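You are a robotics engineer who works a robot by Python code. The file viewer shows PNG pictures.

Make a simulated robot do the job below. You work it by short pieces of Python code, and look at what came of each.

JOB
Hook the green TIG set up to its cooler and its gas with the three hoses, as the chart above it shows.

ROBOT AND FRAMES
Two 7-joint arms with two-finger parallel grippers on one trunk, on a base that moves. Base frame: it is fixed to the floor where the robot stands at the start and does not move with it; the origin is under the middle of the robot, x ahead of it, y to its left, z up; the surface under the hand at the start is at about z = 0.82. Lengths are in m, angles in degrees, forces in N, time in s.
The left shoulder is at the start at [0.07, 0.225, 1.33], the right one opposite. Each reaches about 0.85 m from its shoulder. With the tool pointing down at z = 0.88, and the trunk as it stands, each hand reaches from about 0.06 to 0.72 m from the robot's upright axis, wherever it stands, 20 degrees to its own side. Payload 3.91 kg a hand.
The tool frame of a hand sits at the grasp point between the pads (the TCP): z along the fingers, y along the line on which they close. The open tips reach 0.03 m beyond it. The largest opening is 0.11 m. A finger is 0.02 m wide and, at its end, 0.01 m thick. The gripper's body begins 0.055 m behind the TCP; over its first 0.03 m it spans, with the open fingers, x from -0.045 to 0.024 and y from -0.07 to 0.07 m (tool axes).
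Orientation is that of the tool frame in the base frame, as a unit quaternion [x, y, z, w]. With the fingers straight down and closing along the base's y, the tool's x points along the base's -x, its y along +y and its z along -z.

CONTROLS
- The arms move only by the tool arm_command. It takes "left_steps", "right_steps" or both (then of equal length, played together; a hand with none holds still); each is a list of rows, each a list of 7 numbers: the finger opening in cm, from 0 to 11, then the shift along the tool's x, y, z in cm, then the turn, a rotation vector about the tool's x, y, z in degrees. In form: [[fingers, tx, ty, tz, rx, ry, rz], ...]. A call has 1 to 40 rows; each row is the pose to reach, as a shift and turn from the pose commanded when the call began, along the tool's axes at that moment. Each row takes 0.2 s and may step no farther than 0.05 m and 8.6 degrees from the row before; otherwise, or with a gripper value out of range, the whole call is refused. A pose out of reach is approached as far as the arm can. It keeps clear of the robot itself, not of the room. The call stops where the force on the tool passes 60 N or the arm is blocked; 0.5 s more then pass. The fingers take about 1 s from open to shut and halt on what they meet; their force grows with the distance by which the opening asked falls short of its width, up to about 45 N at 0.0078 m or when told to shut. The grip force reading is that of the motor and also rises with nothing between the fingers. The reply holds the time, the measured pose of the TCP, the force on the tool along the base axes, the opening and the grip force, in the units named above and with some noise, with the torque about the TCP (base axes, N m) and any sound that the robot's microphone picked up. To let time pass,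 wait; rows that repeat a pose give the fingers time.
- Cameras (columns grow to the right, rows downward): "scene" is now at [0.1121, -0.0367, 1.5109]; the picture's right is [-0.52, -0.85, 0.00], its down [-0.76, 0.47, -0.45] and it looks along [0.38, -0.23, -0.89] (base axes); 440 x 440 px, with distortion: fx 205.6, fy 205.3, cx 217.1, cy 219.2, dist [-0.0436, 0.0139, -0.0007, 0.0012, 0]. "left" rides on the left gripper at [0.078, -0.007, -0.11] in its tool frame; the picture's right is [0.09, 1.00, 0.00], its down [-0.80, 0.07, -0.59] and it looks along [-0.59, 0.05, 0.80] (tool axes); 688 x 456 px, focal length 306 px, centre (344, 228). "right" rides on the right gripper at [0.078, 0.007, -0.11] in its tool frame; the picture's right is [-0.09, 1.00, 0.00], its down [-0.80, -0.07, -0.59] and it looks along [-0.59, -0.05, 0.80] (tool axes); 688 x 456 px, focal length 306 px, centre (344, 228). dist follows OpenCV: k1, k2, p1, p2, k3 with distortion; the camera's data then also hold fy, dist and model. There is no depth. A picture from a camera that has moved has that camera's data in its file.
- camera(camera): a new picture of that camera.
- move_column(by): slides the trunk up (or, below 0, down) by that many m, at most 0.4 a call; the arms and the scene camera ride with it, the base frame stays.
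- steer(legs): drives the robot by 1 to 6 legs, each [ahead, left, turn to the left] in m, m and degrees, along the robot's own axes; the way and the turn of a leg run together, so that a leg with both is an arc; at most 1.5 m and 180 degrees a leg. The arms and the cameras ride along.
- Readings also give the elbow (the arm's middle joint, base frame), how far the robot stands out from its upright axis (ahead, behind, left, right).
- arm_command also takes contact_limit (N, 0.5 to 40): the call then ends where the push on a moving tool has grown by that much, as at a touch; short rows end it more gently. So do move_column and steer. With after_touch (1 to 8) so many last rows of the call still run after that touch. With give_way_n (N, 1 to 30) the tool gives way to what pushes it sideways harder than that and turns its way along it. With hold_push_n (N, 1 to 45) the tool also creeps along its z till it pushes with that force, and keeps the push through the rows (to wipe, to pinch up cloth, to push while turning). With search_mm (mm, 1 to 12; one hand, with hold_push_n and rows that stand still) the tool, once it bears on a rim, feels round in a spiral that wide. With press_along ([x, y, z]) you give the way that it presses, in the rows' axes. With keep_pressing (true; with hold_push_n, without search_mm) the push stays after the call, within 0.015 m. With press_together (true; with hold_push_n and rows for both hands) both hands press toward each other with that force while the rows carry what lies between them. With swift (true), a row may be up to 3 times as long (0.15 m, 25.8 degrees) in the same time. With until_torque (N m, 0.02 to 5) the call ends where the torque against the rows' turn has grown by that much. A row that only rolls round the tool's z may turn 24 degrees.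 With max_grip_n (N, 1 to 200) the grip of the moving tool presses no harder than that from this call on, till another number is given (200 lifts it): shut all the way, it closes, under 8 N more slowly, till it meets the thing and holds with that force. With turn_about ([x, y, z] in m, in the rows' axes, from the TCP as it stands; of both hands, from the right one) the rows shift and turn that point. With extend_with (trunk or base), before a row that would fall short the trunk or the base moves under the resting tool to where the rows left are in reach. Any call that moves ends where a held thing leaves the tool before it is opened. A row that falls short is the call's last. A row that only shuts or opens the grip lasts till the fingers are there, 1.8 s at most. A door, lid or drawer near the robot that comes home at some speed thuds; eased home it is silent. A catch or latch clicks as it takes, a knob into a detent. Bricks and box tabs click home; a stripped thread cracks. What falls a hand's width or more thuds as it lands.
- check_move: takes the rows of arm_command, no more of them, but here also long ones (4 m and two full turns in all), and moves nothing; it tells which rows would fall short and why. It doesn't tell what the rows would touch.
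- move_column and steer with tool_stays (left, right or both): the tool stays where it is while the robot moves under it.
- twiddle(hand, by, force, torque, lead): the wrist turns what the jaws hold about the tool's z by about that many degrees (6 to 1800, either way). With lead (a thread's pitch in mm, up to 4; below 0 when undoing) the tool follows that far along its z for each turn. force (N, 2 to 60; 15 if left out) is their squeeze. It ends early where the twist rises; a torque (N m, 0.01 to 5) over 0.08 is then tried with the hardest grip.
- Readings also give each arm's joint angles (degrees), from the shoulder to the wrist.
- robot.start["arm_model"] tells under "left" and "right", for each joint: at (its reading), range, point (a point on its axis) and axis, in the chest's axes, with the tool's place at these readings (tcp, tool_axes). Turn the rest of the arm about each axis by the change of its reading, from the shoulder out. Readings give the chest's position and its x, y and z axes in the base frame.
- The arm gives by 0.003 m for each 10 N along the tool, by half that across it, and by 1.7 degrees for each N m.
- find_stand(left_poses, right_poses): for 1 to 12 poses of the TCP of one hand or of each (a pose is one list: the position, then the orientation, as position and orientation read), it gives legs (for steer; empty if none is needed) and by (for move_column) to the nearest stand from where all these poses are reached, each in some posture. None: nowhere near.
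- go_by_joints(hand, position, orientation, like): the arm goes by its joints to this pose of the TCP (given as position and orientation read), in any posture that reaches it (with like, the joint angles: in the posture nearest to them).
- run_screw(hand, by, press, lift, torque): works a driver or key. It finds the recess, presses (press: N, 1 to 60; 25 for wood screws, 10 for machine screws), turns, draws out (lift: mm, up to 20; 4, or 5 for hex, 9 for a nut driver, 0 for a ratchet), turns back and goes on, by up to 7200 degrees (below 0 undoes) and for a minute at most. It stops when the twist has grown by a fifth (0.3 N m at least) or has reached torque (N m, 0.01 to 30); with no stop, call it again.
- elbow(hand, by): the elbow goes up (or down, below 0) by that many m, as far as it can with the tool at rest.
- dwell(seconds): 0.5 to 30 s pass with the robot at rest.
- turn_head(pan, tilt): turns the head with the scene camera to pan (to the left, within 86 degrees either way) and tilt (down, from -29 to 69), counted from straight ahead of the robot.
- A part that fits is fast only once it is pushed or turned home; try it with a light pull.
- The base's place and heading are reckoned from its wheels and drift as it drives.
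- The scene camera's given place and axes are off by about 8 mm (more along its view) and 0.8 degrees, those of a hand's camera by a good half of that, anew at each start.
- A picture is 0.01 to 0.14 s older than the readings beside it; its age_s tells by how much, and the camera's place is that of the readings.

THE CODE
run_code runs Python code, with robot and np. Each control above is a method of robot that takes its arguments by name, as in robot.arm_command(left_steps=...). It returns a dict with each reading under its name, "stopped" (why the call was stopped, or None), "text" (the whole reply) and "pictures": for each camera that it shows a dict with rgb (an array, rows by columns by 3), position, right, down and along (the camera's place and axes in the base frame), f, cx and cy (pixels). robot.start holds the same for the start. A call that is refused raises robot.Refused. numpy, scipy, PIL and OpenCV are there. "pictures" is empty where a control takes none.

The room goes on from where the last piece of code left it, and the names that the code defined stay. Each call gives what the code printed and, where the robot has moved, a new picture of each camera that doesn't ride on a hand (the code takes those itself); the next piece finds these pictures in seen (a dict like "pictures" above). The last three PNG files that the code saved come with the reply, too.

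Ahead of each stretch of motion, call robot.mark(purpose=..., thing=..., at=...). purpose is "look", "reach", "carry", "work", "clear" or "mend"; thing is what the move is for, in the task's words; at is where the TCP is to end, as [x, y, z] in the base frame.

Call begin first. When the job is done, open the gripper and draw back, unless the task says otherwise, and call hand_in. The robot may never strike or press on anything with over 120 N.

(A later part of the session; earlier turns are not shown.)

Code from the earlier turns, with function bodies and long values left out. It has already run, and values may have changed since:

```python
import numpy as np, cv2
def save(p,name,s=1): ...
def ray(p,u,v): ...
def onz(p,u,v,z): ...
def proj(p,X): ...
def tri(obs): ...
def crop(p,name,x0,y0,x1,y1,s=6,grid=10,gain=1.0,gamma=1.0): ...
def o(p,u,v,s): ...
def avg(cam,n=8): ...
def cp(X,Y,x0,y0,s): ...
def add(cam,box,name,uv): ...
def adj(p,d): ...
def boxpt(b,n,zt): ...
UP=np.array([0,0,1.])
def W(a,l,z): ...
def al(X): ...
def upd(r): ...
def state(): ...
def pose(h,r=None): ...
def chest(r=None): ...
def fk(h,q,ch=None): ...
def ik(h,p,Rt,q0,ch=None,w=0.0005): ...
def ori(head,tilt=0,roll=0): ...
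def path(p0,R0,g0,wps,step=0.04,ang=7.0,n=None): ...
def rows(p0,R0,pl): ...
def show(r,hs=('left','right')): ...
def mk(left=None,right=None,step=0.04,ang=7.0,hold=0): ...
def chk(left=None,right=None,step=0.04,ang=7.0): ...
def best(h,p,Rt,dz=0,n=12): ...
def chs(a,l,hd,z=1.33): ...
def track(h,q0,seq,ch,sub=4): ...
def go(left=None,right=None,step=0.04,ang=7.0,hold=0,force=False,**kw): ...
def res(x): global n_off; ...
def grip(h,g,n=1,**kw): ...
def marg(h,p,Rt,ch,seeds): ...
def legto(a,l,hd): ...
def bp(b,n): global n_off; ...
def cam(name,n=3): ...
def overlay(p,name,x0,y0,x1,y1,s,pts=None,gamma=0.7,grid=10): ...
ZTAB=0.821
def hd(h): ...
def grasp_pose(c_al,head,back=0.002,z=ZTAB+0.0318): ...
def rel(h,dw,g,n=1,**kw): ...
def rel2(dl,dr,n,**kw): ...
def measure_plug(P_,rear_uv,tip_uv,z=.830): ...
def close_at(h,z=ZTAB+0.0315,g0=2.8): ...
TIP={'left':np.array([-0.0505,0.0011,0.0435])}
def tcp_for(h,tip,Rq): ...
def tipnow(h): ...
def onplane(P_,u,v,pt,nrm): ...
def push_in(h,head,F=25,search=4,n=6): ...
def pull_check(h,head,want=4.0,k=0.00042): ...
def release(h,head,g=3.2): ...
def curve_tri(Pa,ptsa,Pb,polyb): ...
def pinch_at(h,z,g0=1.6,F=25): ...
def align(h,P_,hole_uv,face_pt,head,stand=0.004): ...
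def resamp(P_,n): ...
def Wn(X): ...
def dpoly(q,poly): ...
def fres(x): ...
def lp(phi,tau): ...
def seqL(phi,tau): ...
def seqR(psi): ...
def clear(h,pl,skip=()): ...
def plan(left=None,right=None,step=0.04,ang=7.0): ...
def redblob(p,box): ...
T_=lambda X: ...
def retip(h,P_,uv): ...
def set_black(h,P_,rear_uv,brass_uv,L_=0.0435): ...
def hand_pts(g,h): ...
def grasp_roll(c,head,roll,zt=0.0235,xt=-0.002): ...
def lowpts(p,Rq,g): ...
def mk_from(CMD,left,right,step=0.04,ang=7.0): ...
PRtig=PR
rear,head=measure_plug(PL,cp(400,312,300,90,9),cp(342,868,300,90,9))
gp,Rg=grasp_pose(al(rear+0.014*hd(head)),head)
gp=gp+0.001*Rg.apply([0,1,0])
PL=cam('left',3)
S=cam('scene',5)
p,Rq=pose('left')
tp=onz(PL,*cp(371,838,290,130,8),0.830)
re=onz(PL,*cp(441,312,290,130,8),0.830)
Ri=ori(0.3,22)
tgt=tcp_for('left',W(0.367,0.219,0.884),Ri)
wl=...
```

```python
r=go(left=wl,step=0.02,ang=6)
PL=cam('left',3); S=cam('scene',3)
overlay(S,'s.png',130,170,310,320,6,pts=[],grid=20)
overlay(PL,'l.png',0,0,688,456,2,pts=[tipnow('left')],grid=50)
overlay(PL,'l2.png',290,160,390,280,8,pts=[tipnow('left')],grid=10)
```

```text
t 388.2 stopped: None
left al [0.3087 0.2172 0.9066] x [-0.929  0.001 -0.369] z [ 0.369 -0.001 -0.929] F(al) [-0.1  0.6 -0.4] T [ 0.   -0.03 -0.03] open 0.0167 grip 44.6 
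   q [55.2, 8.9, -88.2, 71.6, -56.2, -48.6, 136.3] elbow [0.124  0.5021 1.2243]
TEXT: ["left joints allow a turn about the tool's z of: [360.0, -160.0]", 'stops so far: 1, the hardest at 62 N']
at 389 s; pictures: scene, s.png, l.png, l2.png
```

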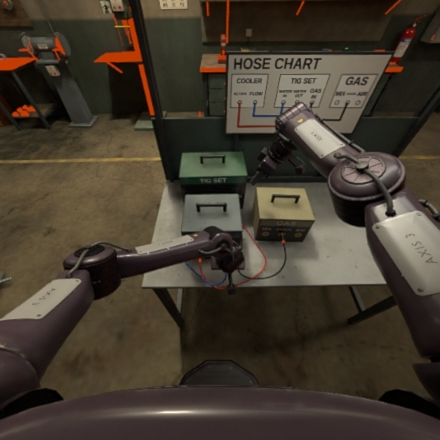

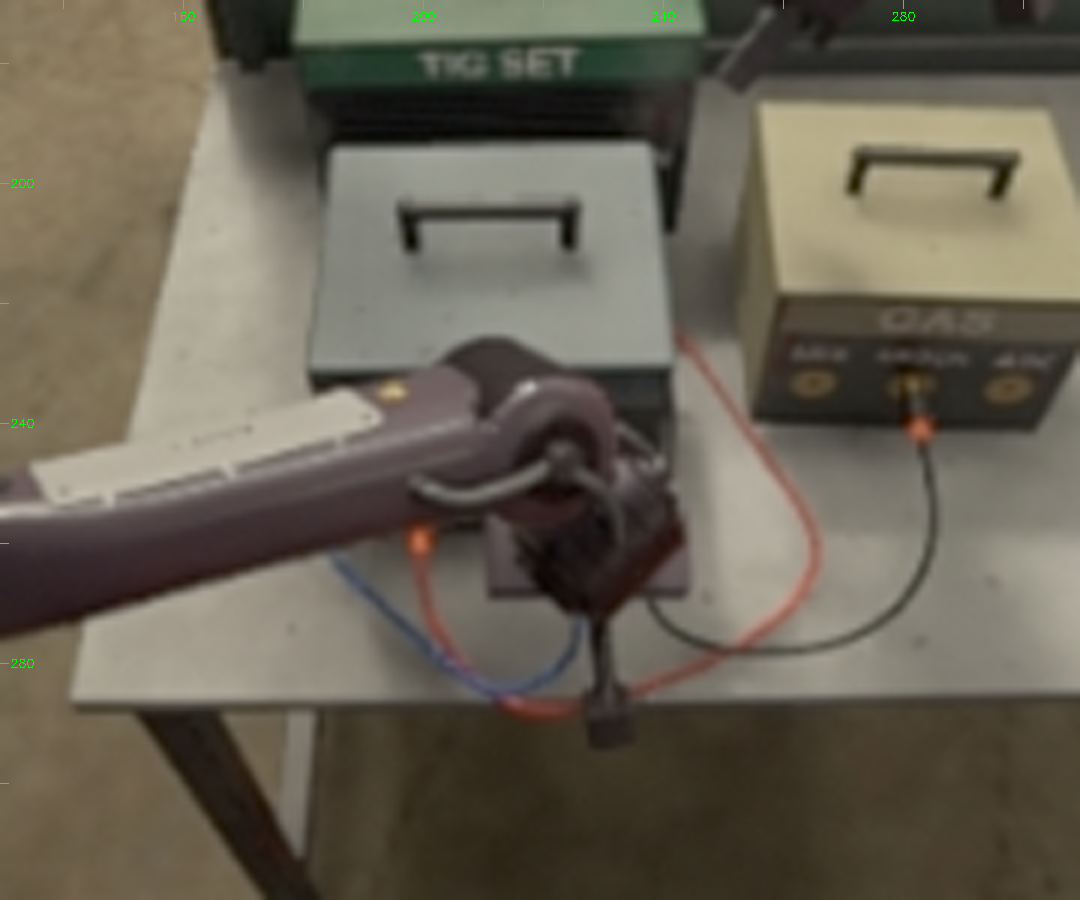

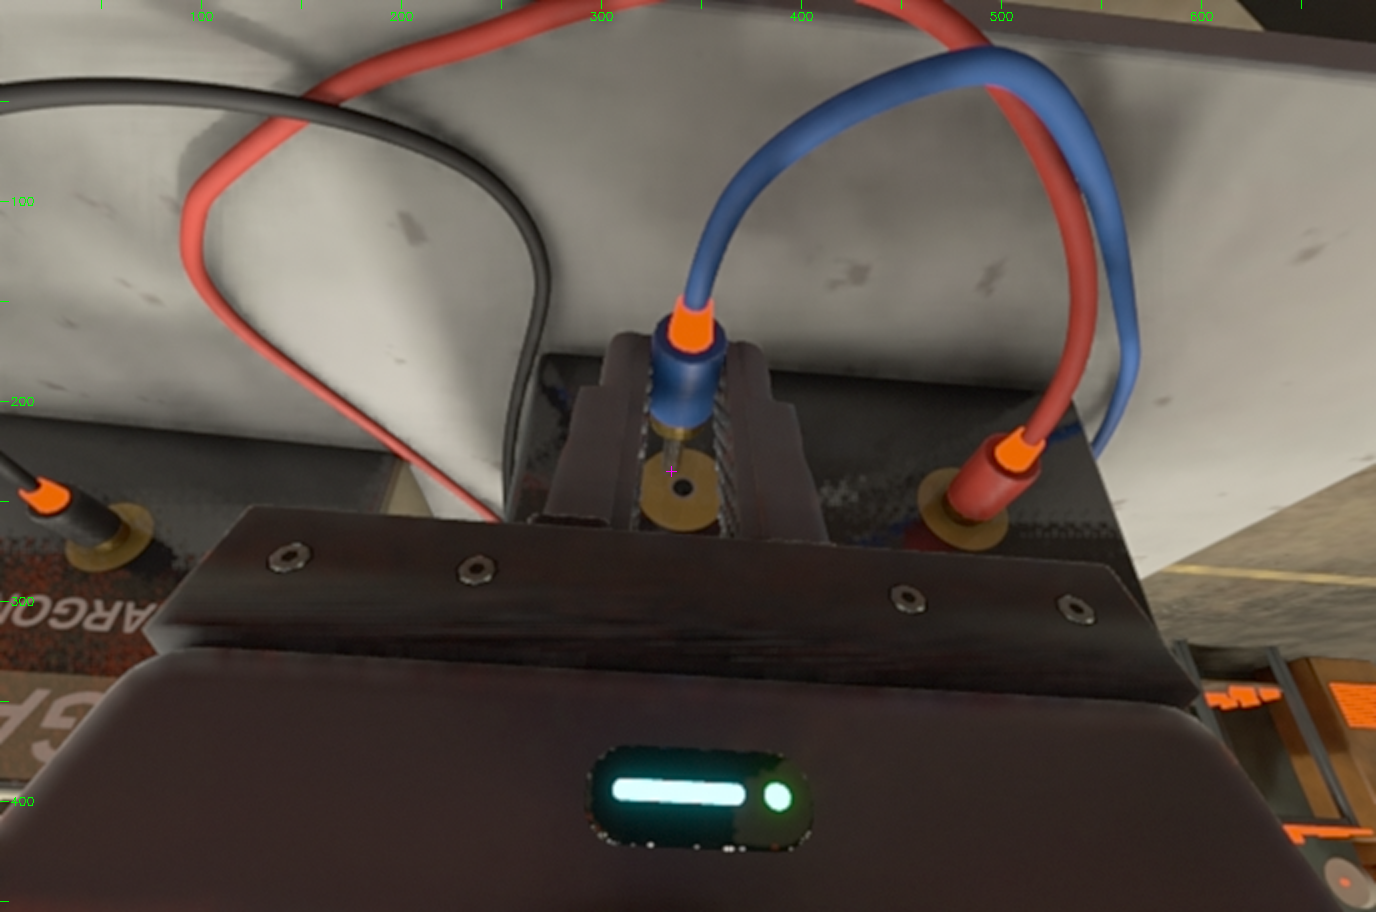

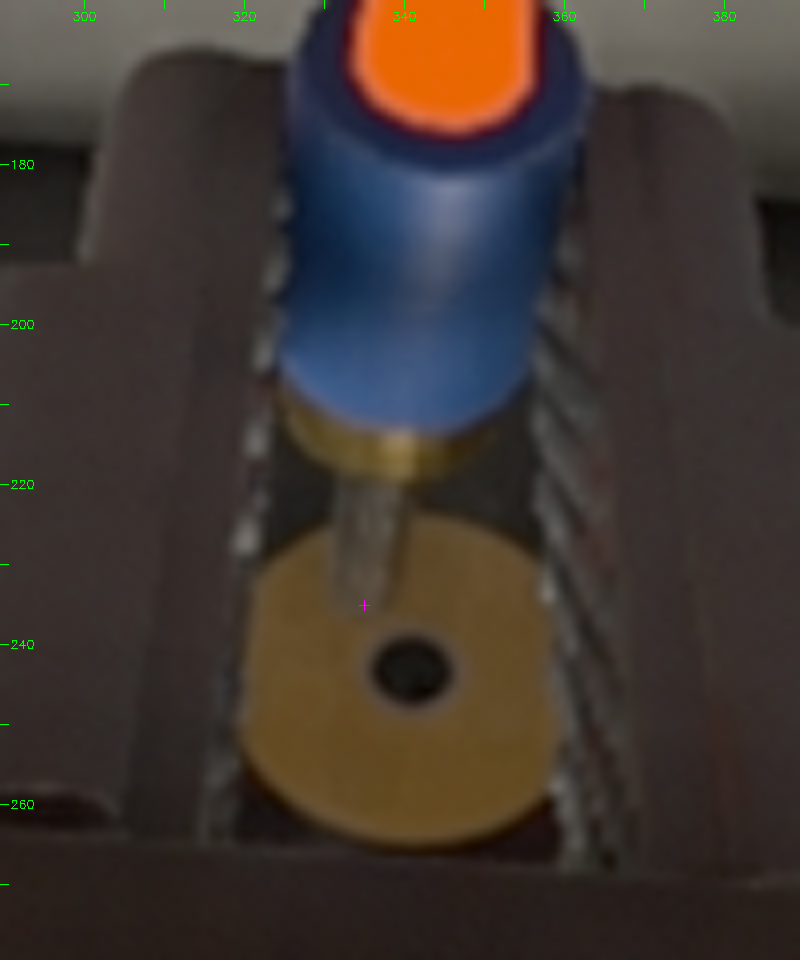

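```python
c1=onz(PL,*cp(541,353,0,0,2),0.821); c2=onz(PL,*cp(1068,391,0,0,2),0.821); d=al(c2-c1); hC=np.degrees(np.arctan2(-d[0],d[1])); print(al(c1),al(c2),hC)
retip('left',PL,cp(358,599,290,160,8)); print(al(tipnow('left')))
hu=cp(411,670,290,160,8); h1_=onplane(PL,*hu,c1,hd(0.3)); h2_=onplane(PL,*hu,W(0.382,0.219,0.88),hd(0.3)); print(al(h1_),al(h2_))
hole=align('left',PL,hu,(h1_+h2_)/2,0.3)
robot.mark(purpose='work',thing='blue hose plug into cooler FLOW',at=[float(v) for v in tcp_for('left',hole+0.026*hd(0.3),pose('left')[1])])
r=push_in('left',0.3)
PL=cam('left',2); overlay(PL,'l2.png',270,130,410,280,6,pts=[],grid=20)
```

```text
[0.3861 0.1654 0.821 ] [0.3819 0.3812 0.821 ] 1.0900570638524227
TIP [-0.0432  0.0016  0.0431]
[0.3648 0.2187 0.8825]
[0.3857 0.2244 0.8772] [0.382  0.2242 0.8793]
hole [0.3839 0.2243 0.8782] shift [ 0.015   0.0055 -0.0043]
t 390.3 stopped: None
left al [0.3242 0.2232 0.9025] x [-0.929  0.001 -0.369] z [ 0.369 -0.001 -0.929] F(al) [ 0.5  0.2 -0.7] T [-0.03  0.02 -0.03] open 0.0167 grip 45.0 
   q [56.8, 8.8, -89.7, 69.0, -54.6, -45.6, 134.9] elbow [0.1307 0.5003 1.2278]
TEXT: ["left joints allow a turn about the tool's z of: [350.0, -160.0]", 'stops so far: 1, the hardest at 62 N']
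t 395.6 stopped: stopped in row 6 (left hand): it sank and bears again, or is held from two sides; the commanded pose is now the measured one
left al [0.3539 0.2216 0.9051] x [-0.94  -0.012 -0.34 ] z [ 0.34  0.   -0.94] F(al) [-4.5 -0.4  1.1] T [ 0.01 -0.19  0.03] open 0.0162 grip 45.2 
   q [58.0, 5.0, -86.8, 59.4, -55.2, -41.4, 130.2] elbow [0.1343 0.4792 1.2367]
TEXT: ["left joints allow a turn about the tool's z of: [350.0, -140.0]", 'the left tool went since the first touch: [0.0179, -0.0074, 0.0016]', 'heard: snap', 'stops so far: 1, the hardest at 62 N', 'stopped in row 6 (left hand): it sank and bears again, or is held from two sides; the commanded pose is now the measured one']
tip [0.4092 0.2238 0.8793] moved [ 0.0289 -0.0009  0.0009]
at 396 s; pictures: scene, l2.png
```

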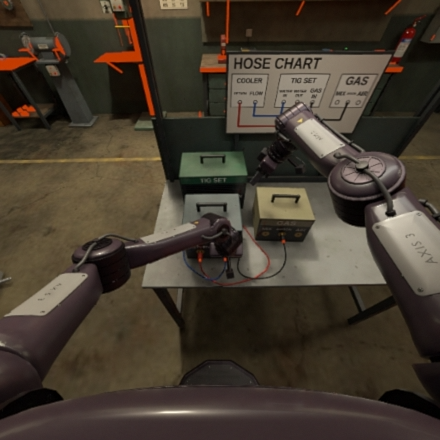

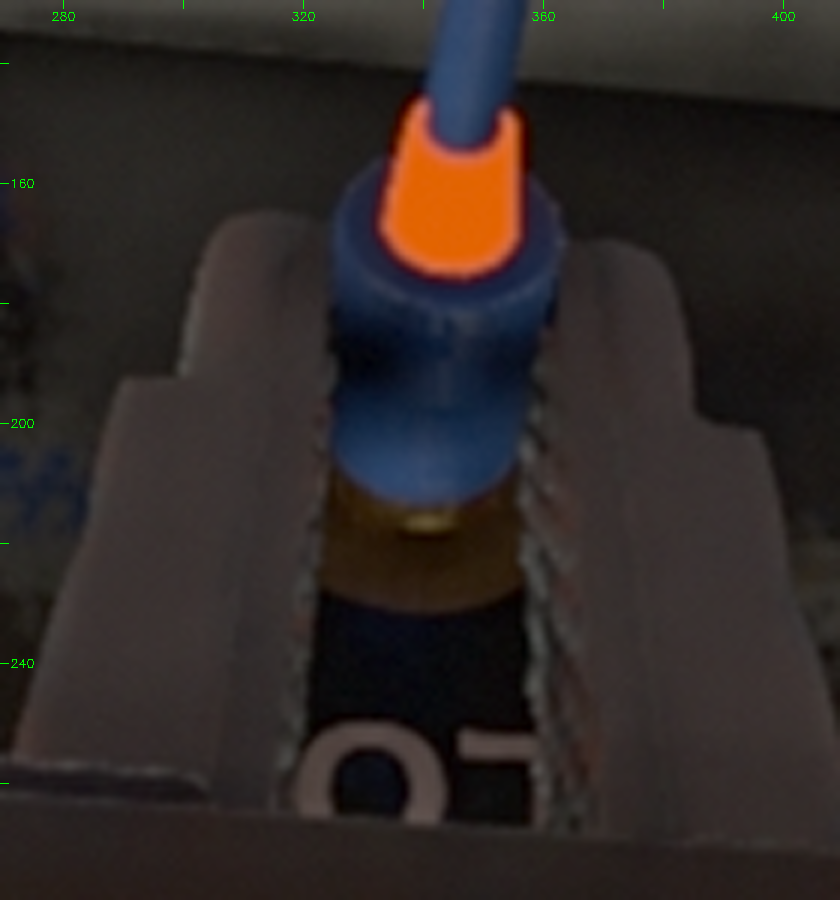

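```python
r=pull_check('left',0.3)
PR=cam('right',5); overlay(PR,'r.png',260,20,420,200,6,pts=[],grid=20); overlay(PRtig,'r0.png',260,20,420,200,6,pts=[],grid=20)
```

```text
t 396.5 stopped: None
left al [0.3538 0.2215 0.9048] x [-0.939 -0.014 -0.344] z [ 0.344  0.001 -0.939] F(al) [3.  1.  2.2] T [-0.   -0.29 -0.01] open 0.0162 grip 44.1 
   q [57.8, 5.2, -86.9, 60.1, -55.0, -41.9, 130.4] elbow [0.1368 0.4832 1.2364]
TEXT: ["left joints allow a turn about the tool's z of: [350.0, -140.0]", 'stops so far: 1, the hardest at 62 N']
pull 0.0036 moved [-0.0002 -0.0002 -0.0003]
at 397 s; pictures: scene, r.png, r0.png
```

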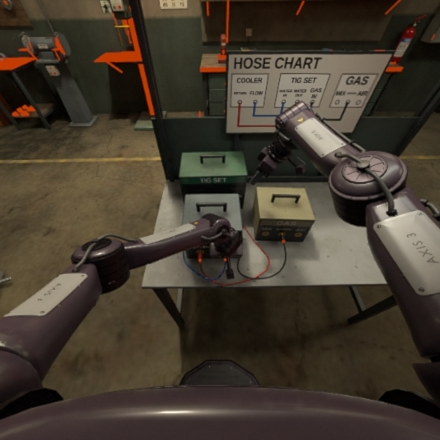

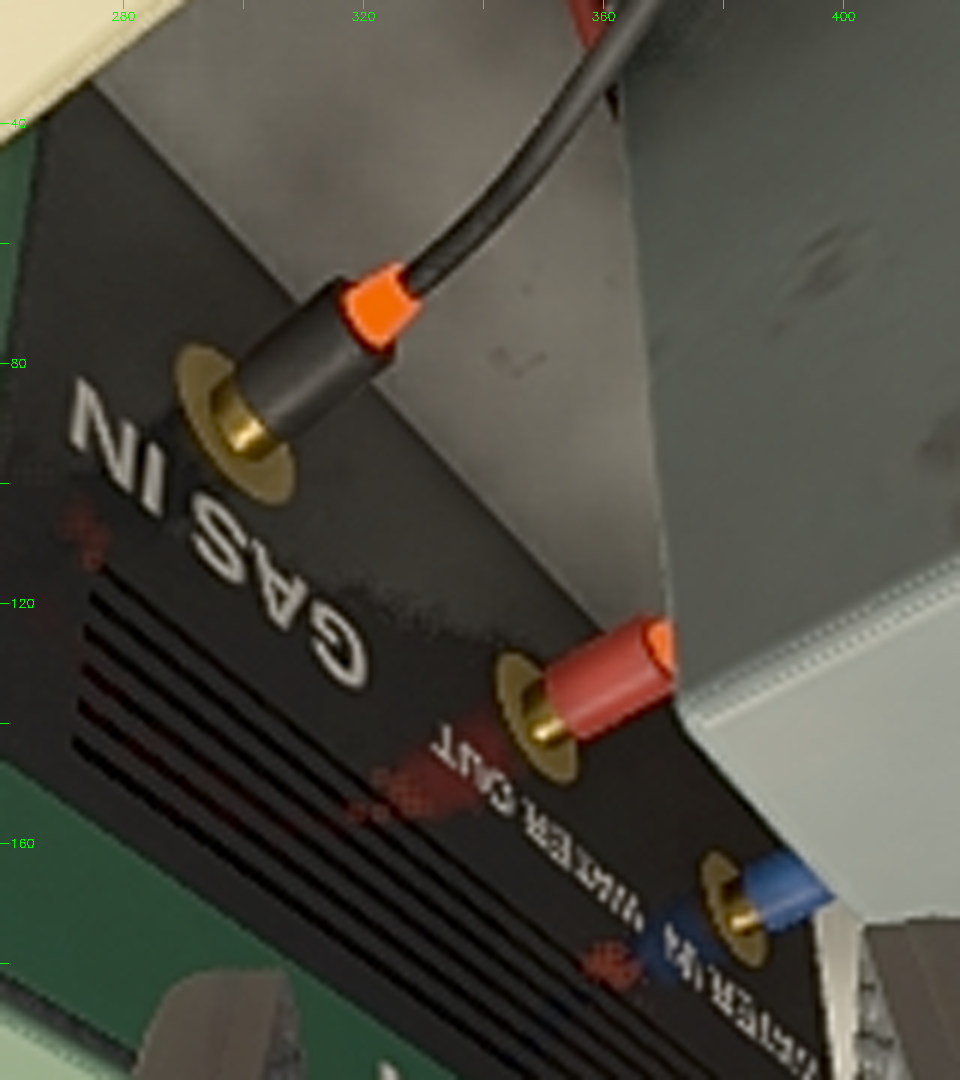

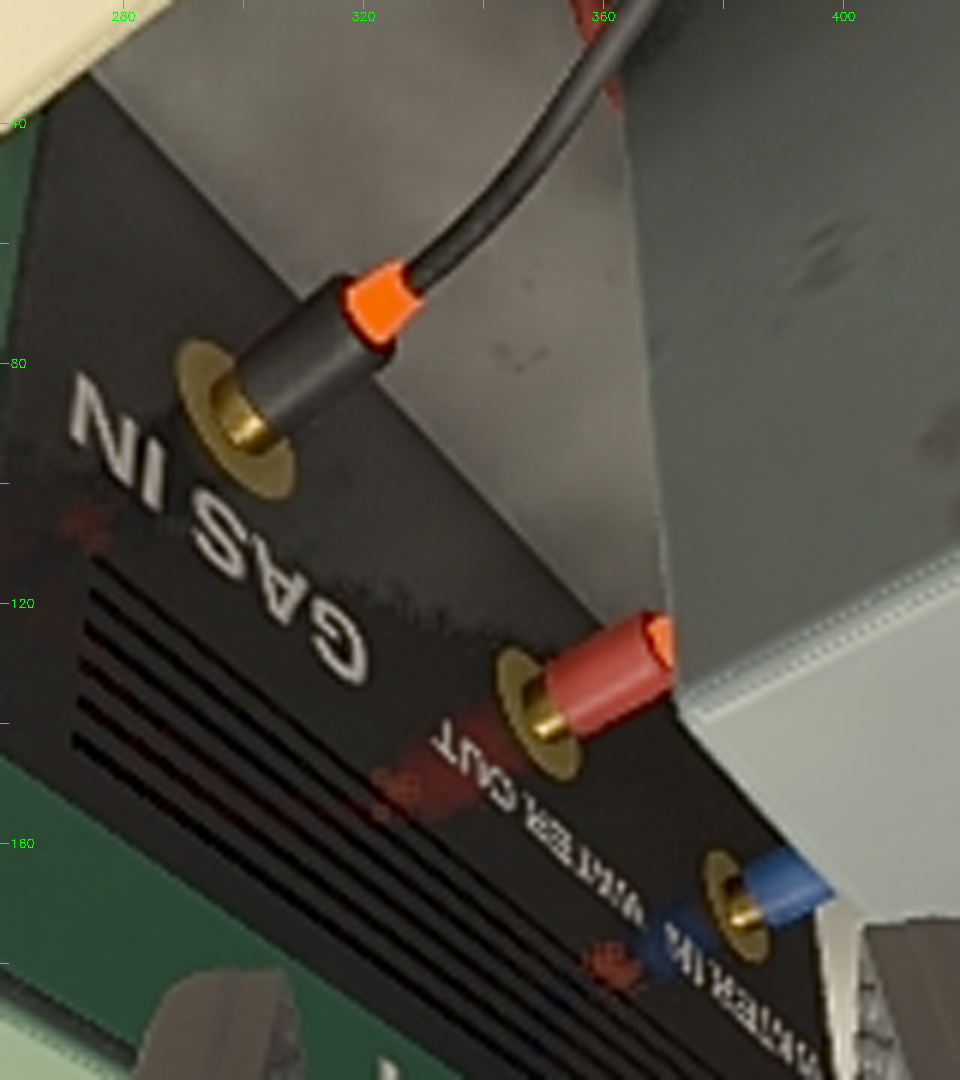

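```python
robot.mark(purpose='clear',thing='blue hose plug',at=[float(v) for v in W(0.19,0.36,1.0)])
r=release('left',0.3,g=3.4)
p,Rq=pose('left')
wl=[(p-0.055*Rq.apply([0,0,1]),Rq,3.4),(W(0.26,0.28,0.99),ori(-8,22),5),(W(0.19,0.40,1.01),ori(-30,22),6)]
wr=[(W(0.40,0.02,1.13),ori(45,22),5),(W(0.21,-0.08,1.02),ori(30,22),6)]
plan(left=wl,right=wr)
r=go(left=wl,right=wr)
S=cam('scene',6); PL=cam('left',3); PR=cam('right',3)
orig=[W(a_,l_,1.015) for a_ in (0.400,0.588) for l_ in (0.2726-0.108,0.2726+0.108)]
overlay(S,'s.png',130,70,370,320,4,pts=orig+[W(0.466,-0.027,0.88)],grid=20)
overlay(PL,'l.png',0,0,688,456,2,pts=[],grid=50); overlay(PR,'r.png',0,0,688,456,2,pts=[],grid=50)
```

```text
t 397.6 stopped: None
left al [0.3552 0.2216 0.904 ] x [-0.942 -0.014 -0.336] z [ 0.336  0.004 -0.942] F(al) [0.2 0.2 0.3] T [ 0.02  0.02 -0.02] open 0.0344 grip 0.0 
   q [57.8, 5.0, -86.6, 59.5, -55.4, -41.5, 130.3] elbow [0.1378 0.476  1.236 ]
TEXT: ["left joints allow a turn about the tool's z of: [350.0, -140.0]", 'stops so far: 1, the hardest at 62 N']
13 rows; every row is in reach
left {'cooler': (0.003, 0, 32), 'table': (0.059, 0, 3)}
right {}
t 401.1 stopped: None
left al [0.1883 0.4009 1.0126] x [-0.8    0.467 -0.377] z [ 0.326 -0.189 -0.926] F(al) [ 0.  -0.1  0.7] T [ 0.   -0.01  0.  ] open 0.0654 grip 0.0 
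   q [54.9, 62.1, -83.5, 127.6, -55.7, -37.4, 108.7] elbow [0.0115 0.7277 1.3041]
right al [ 0.2029 -0.0785  1.0208] x [-0.801 -0.462 -0.38 ] z [ 0.329  0.19  -0.925] F(al) [-0.1  0.6 -0.1] T [-0.   -0.02  0.01] open 0.0622 grip 0.1 
   q [71.3, 89.9, -99.6, 121.6, -42.2, -12.8, 83.0] elbow [-0.1043 -0.2761  1.3847]
TEXT: ["left joints allow a turn about the tool's z of: [290.0, -60.0]", "right joints allow a turn about the tool's z of: [80.0, -250.0]", 'stops so far: 1, the hardest at 62 N']
at 401 s; pictures: scene, s.png, l.png, r.png
```

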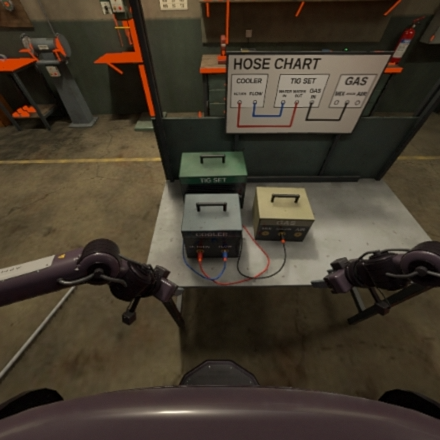

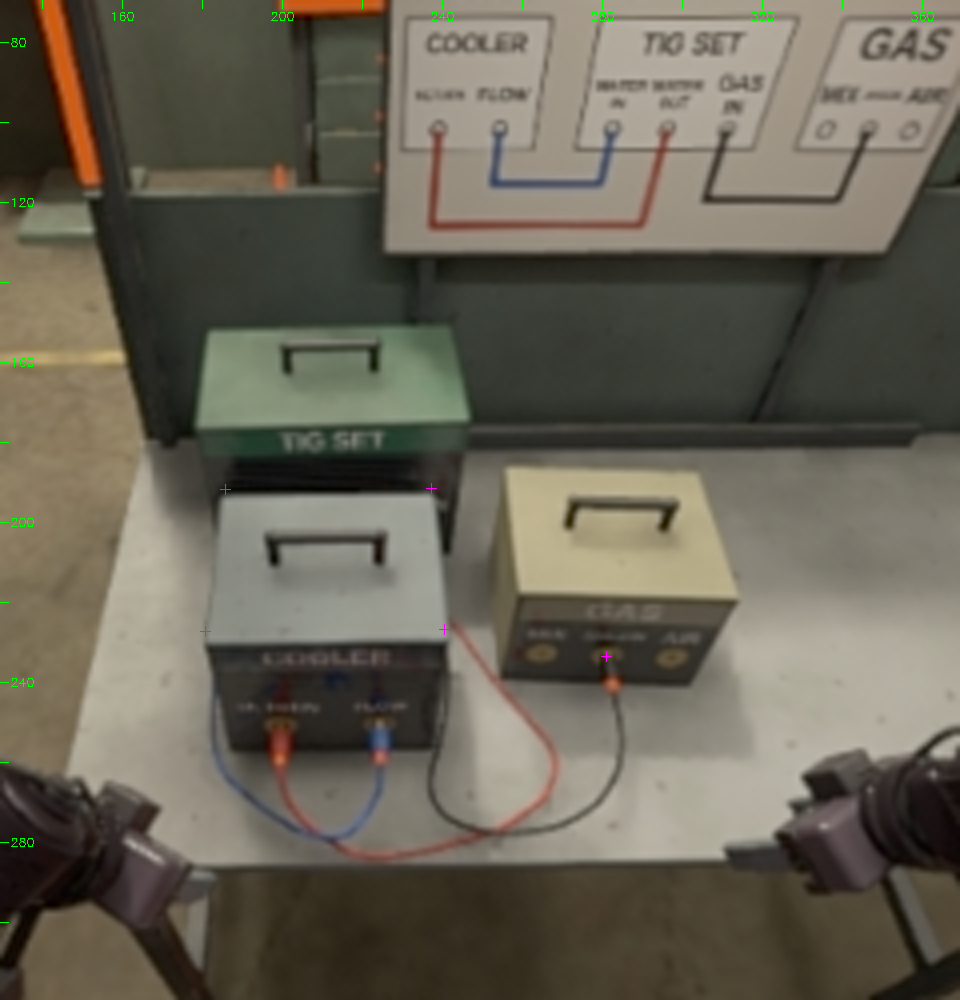

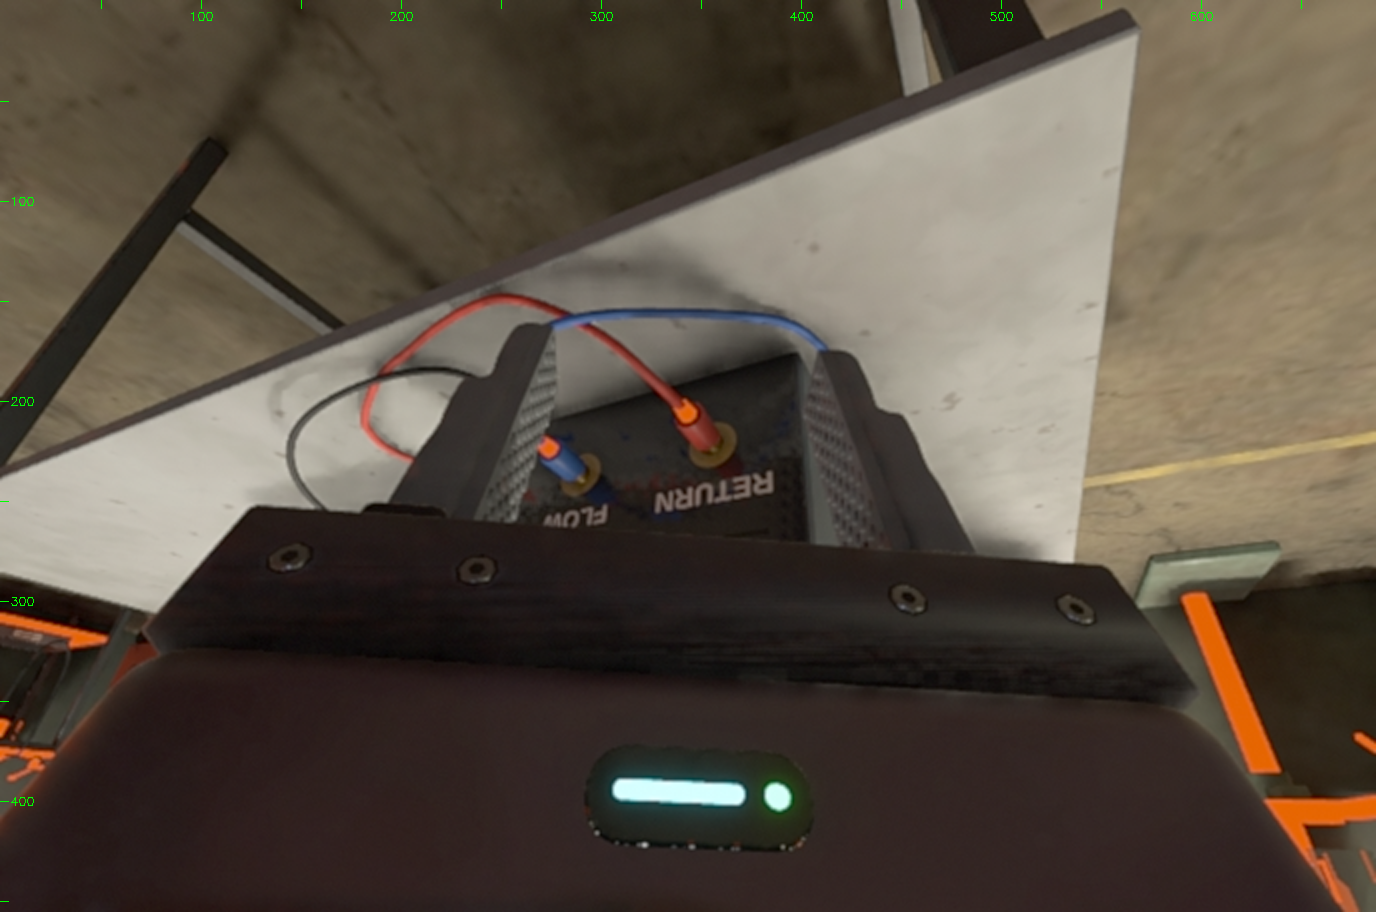

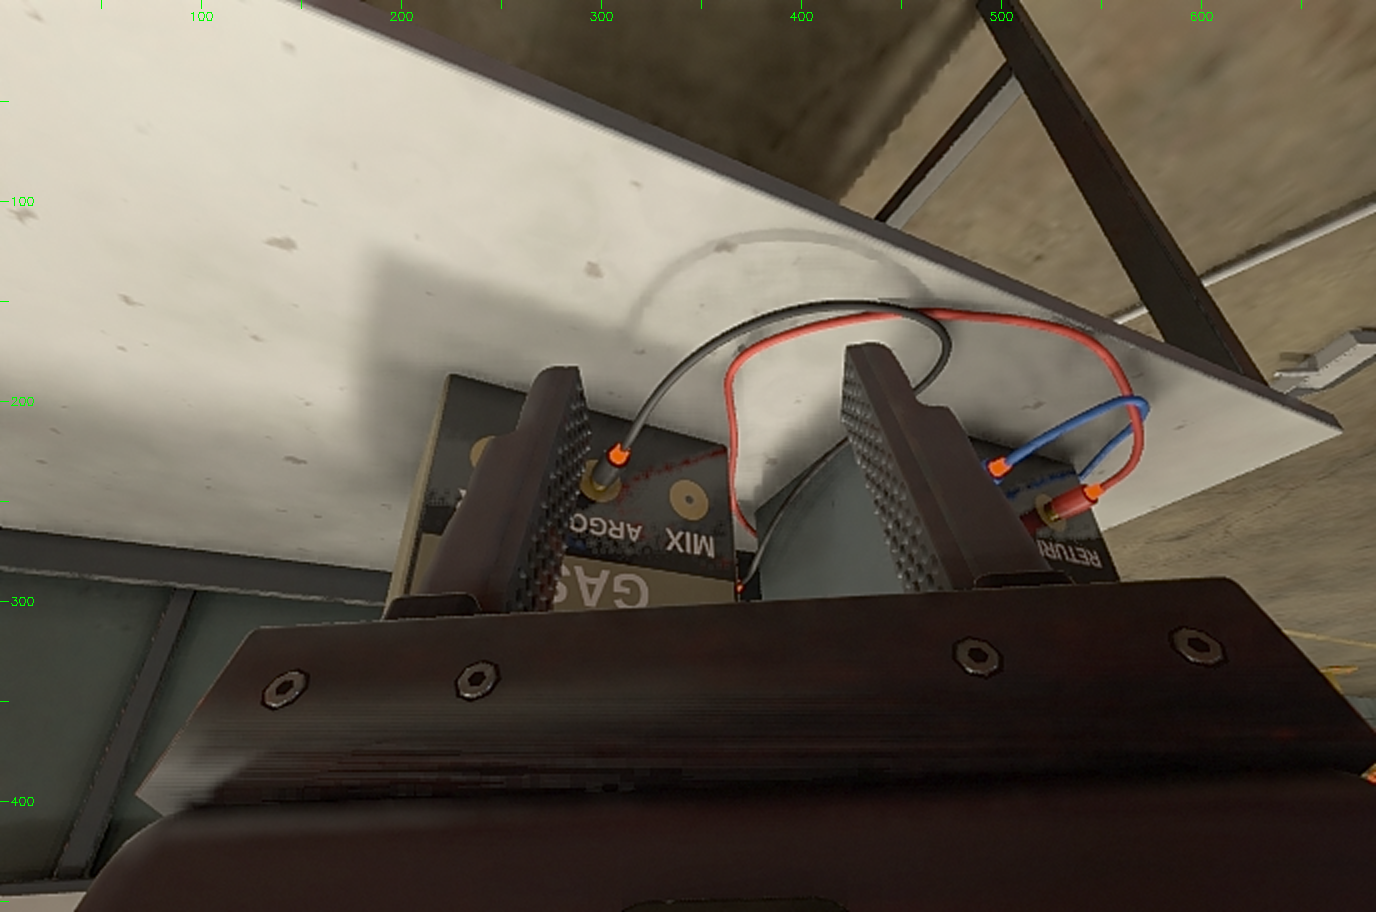

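Request:
hand_in()

```text
Handed in.
```

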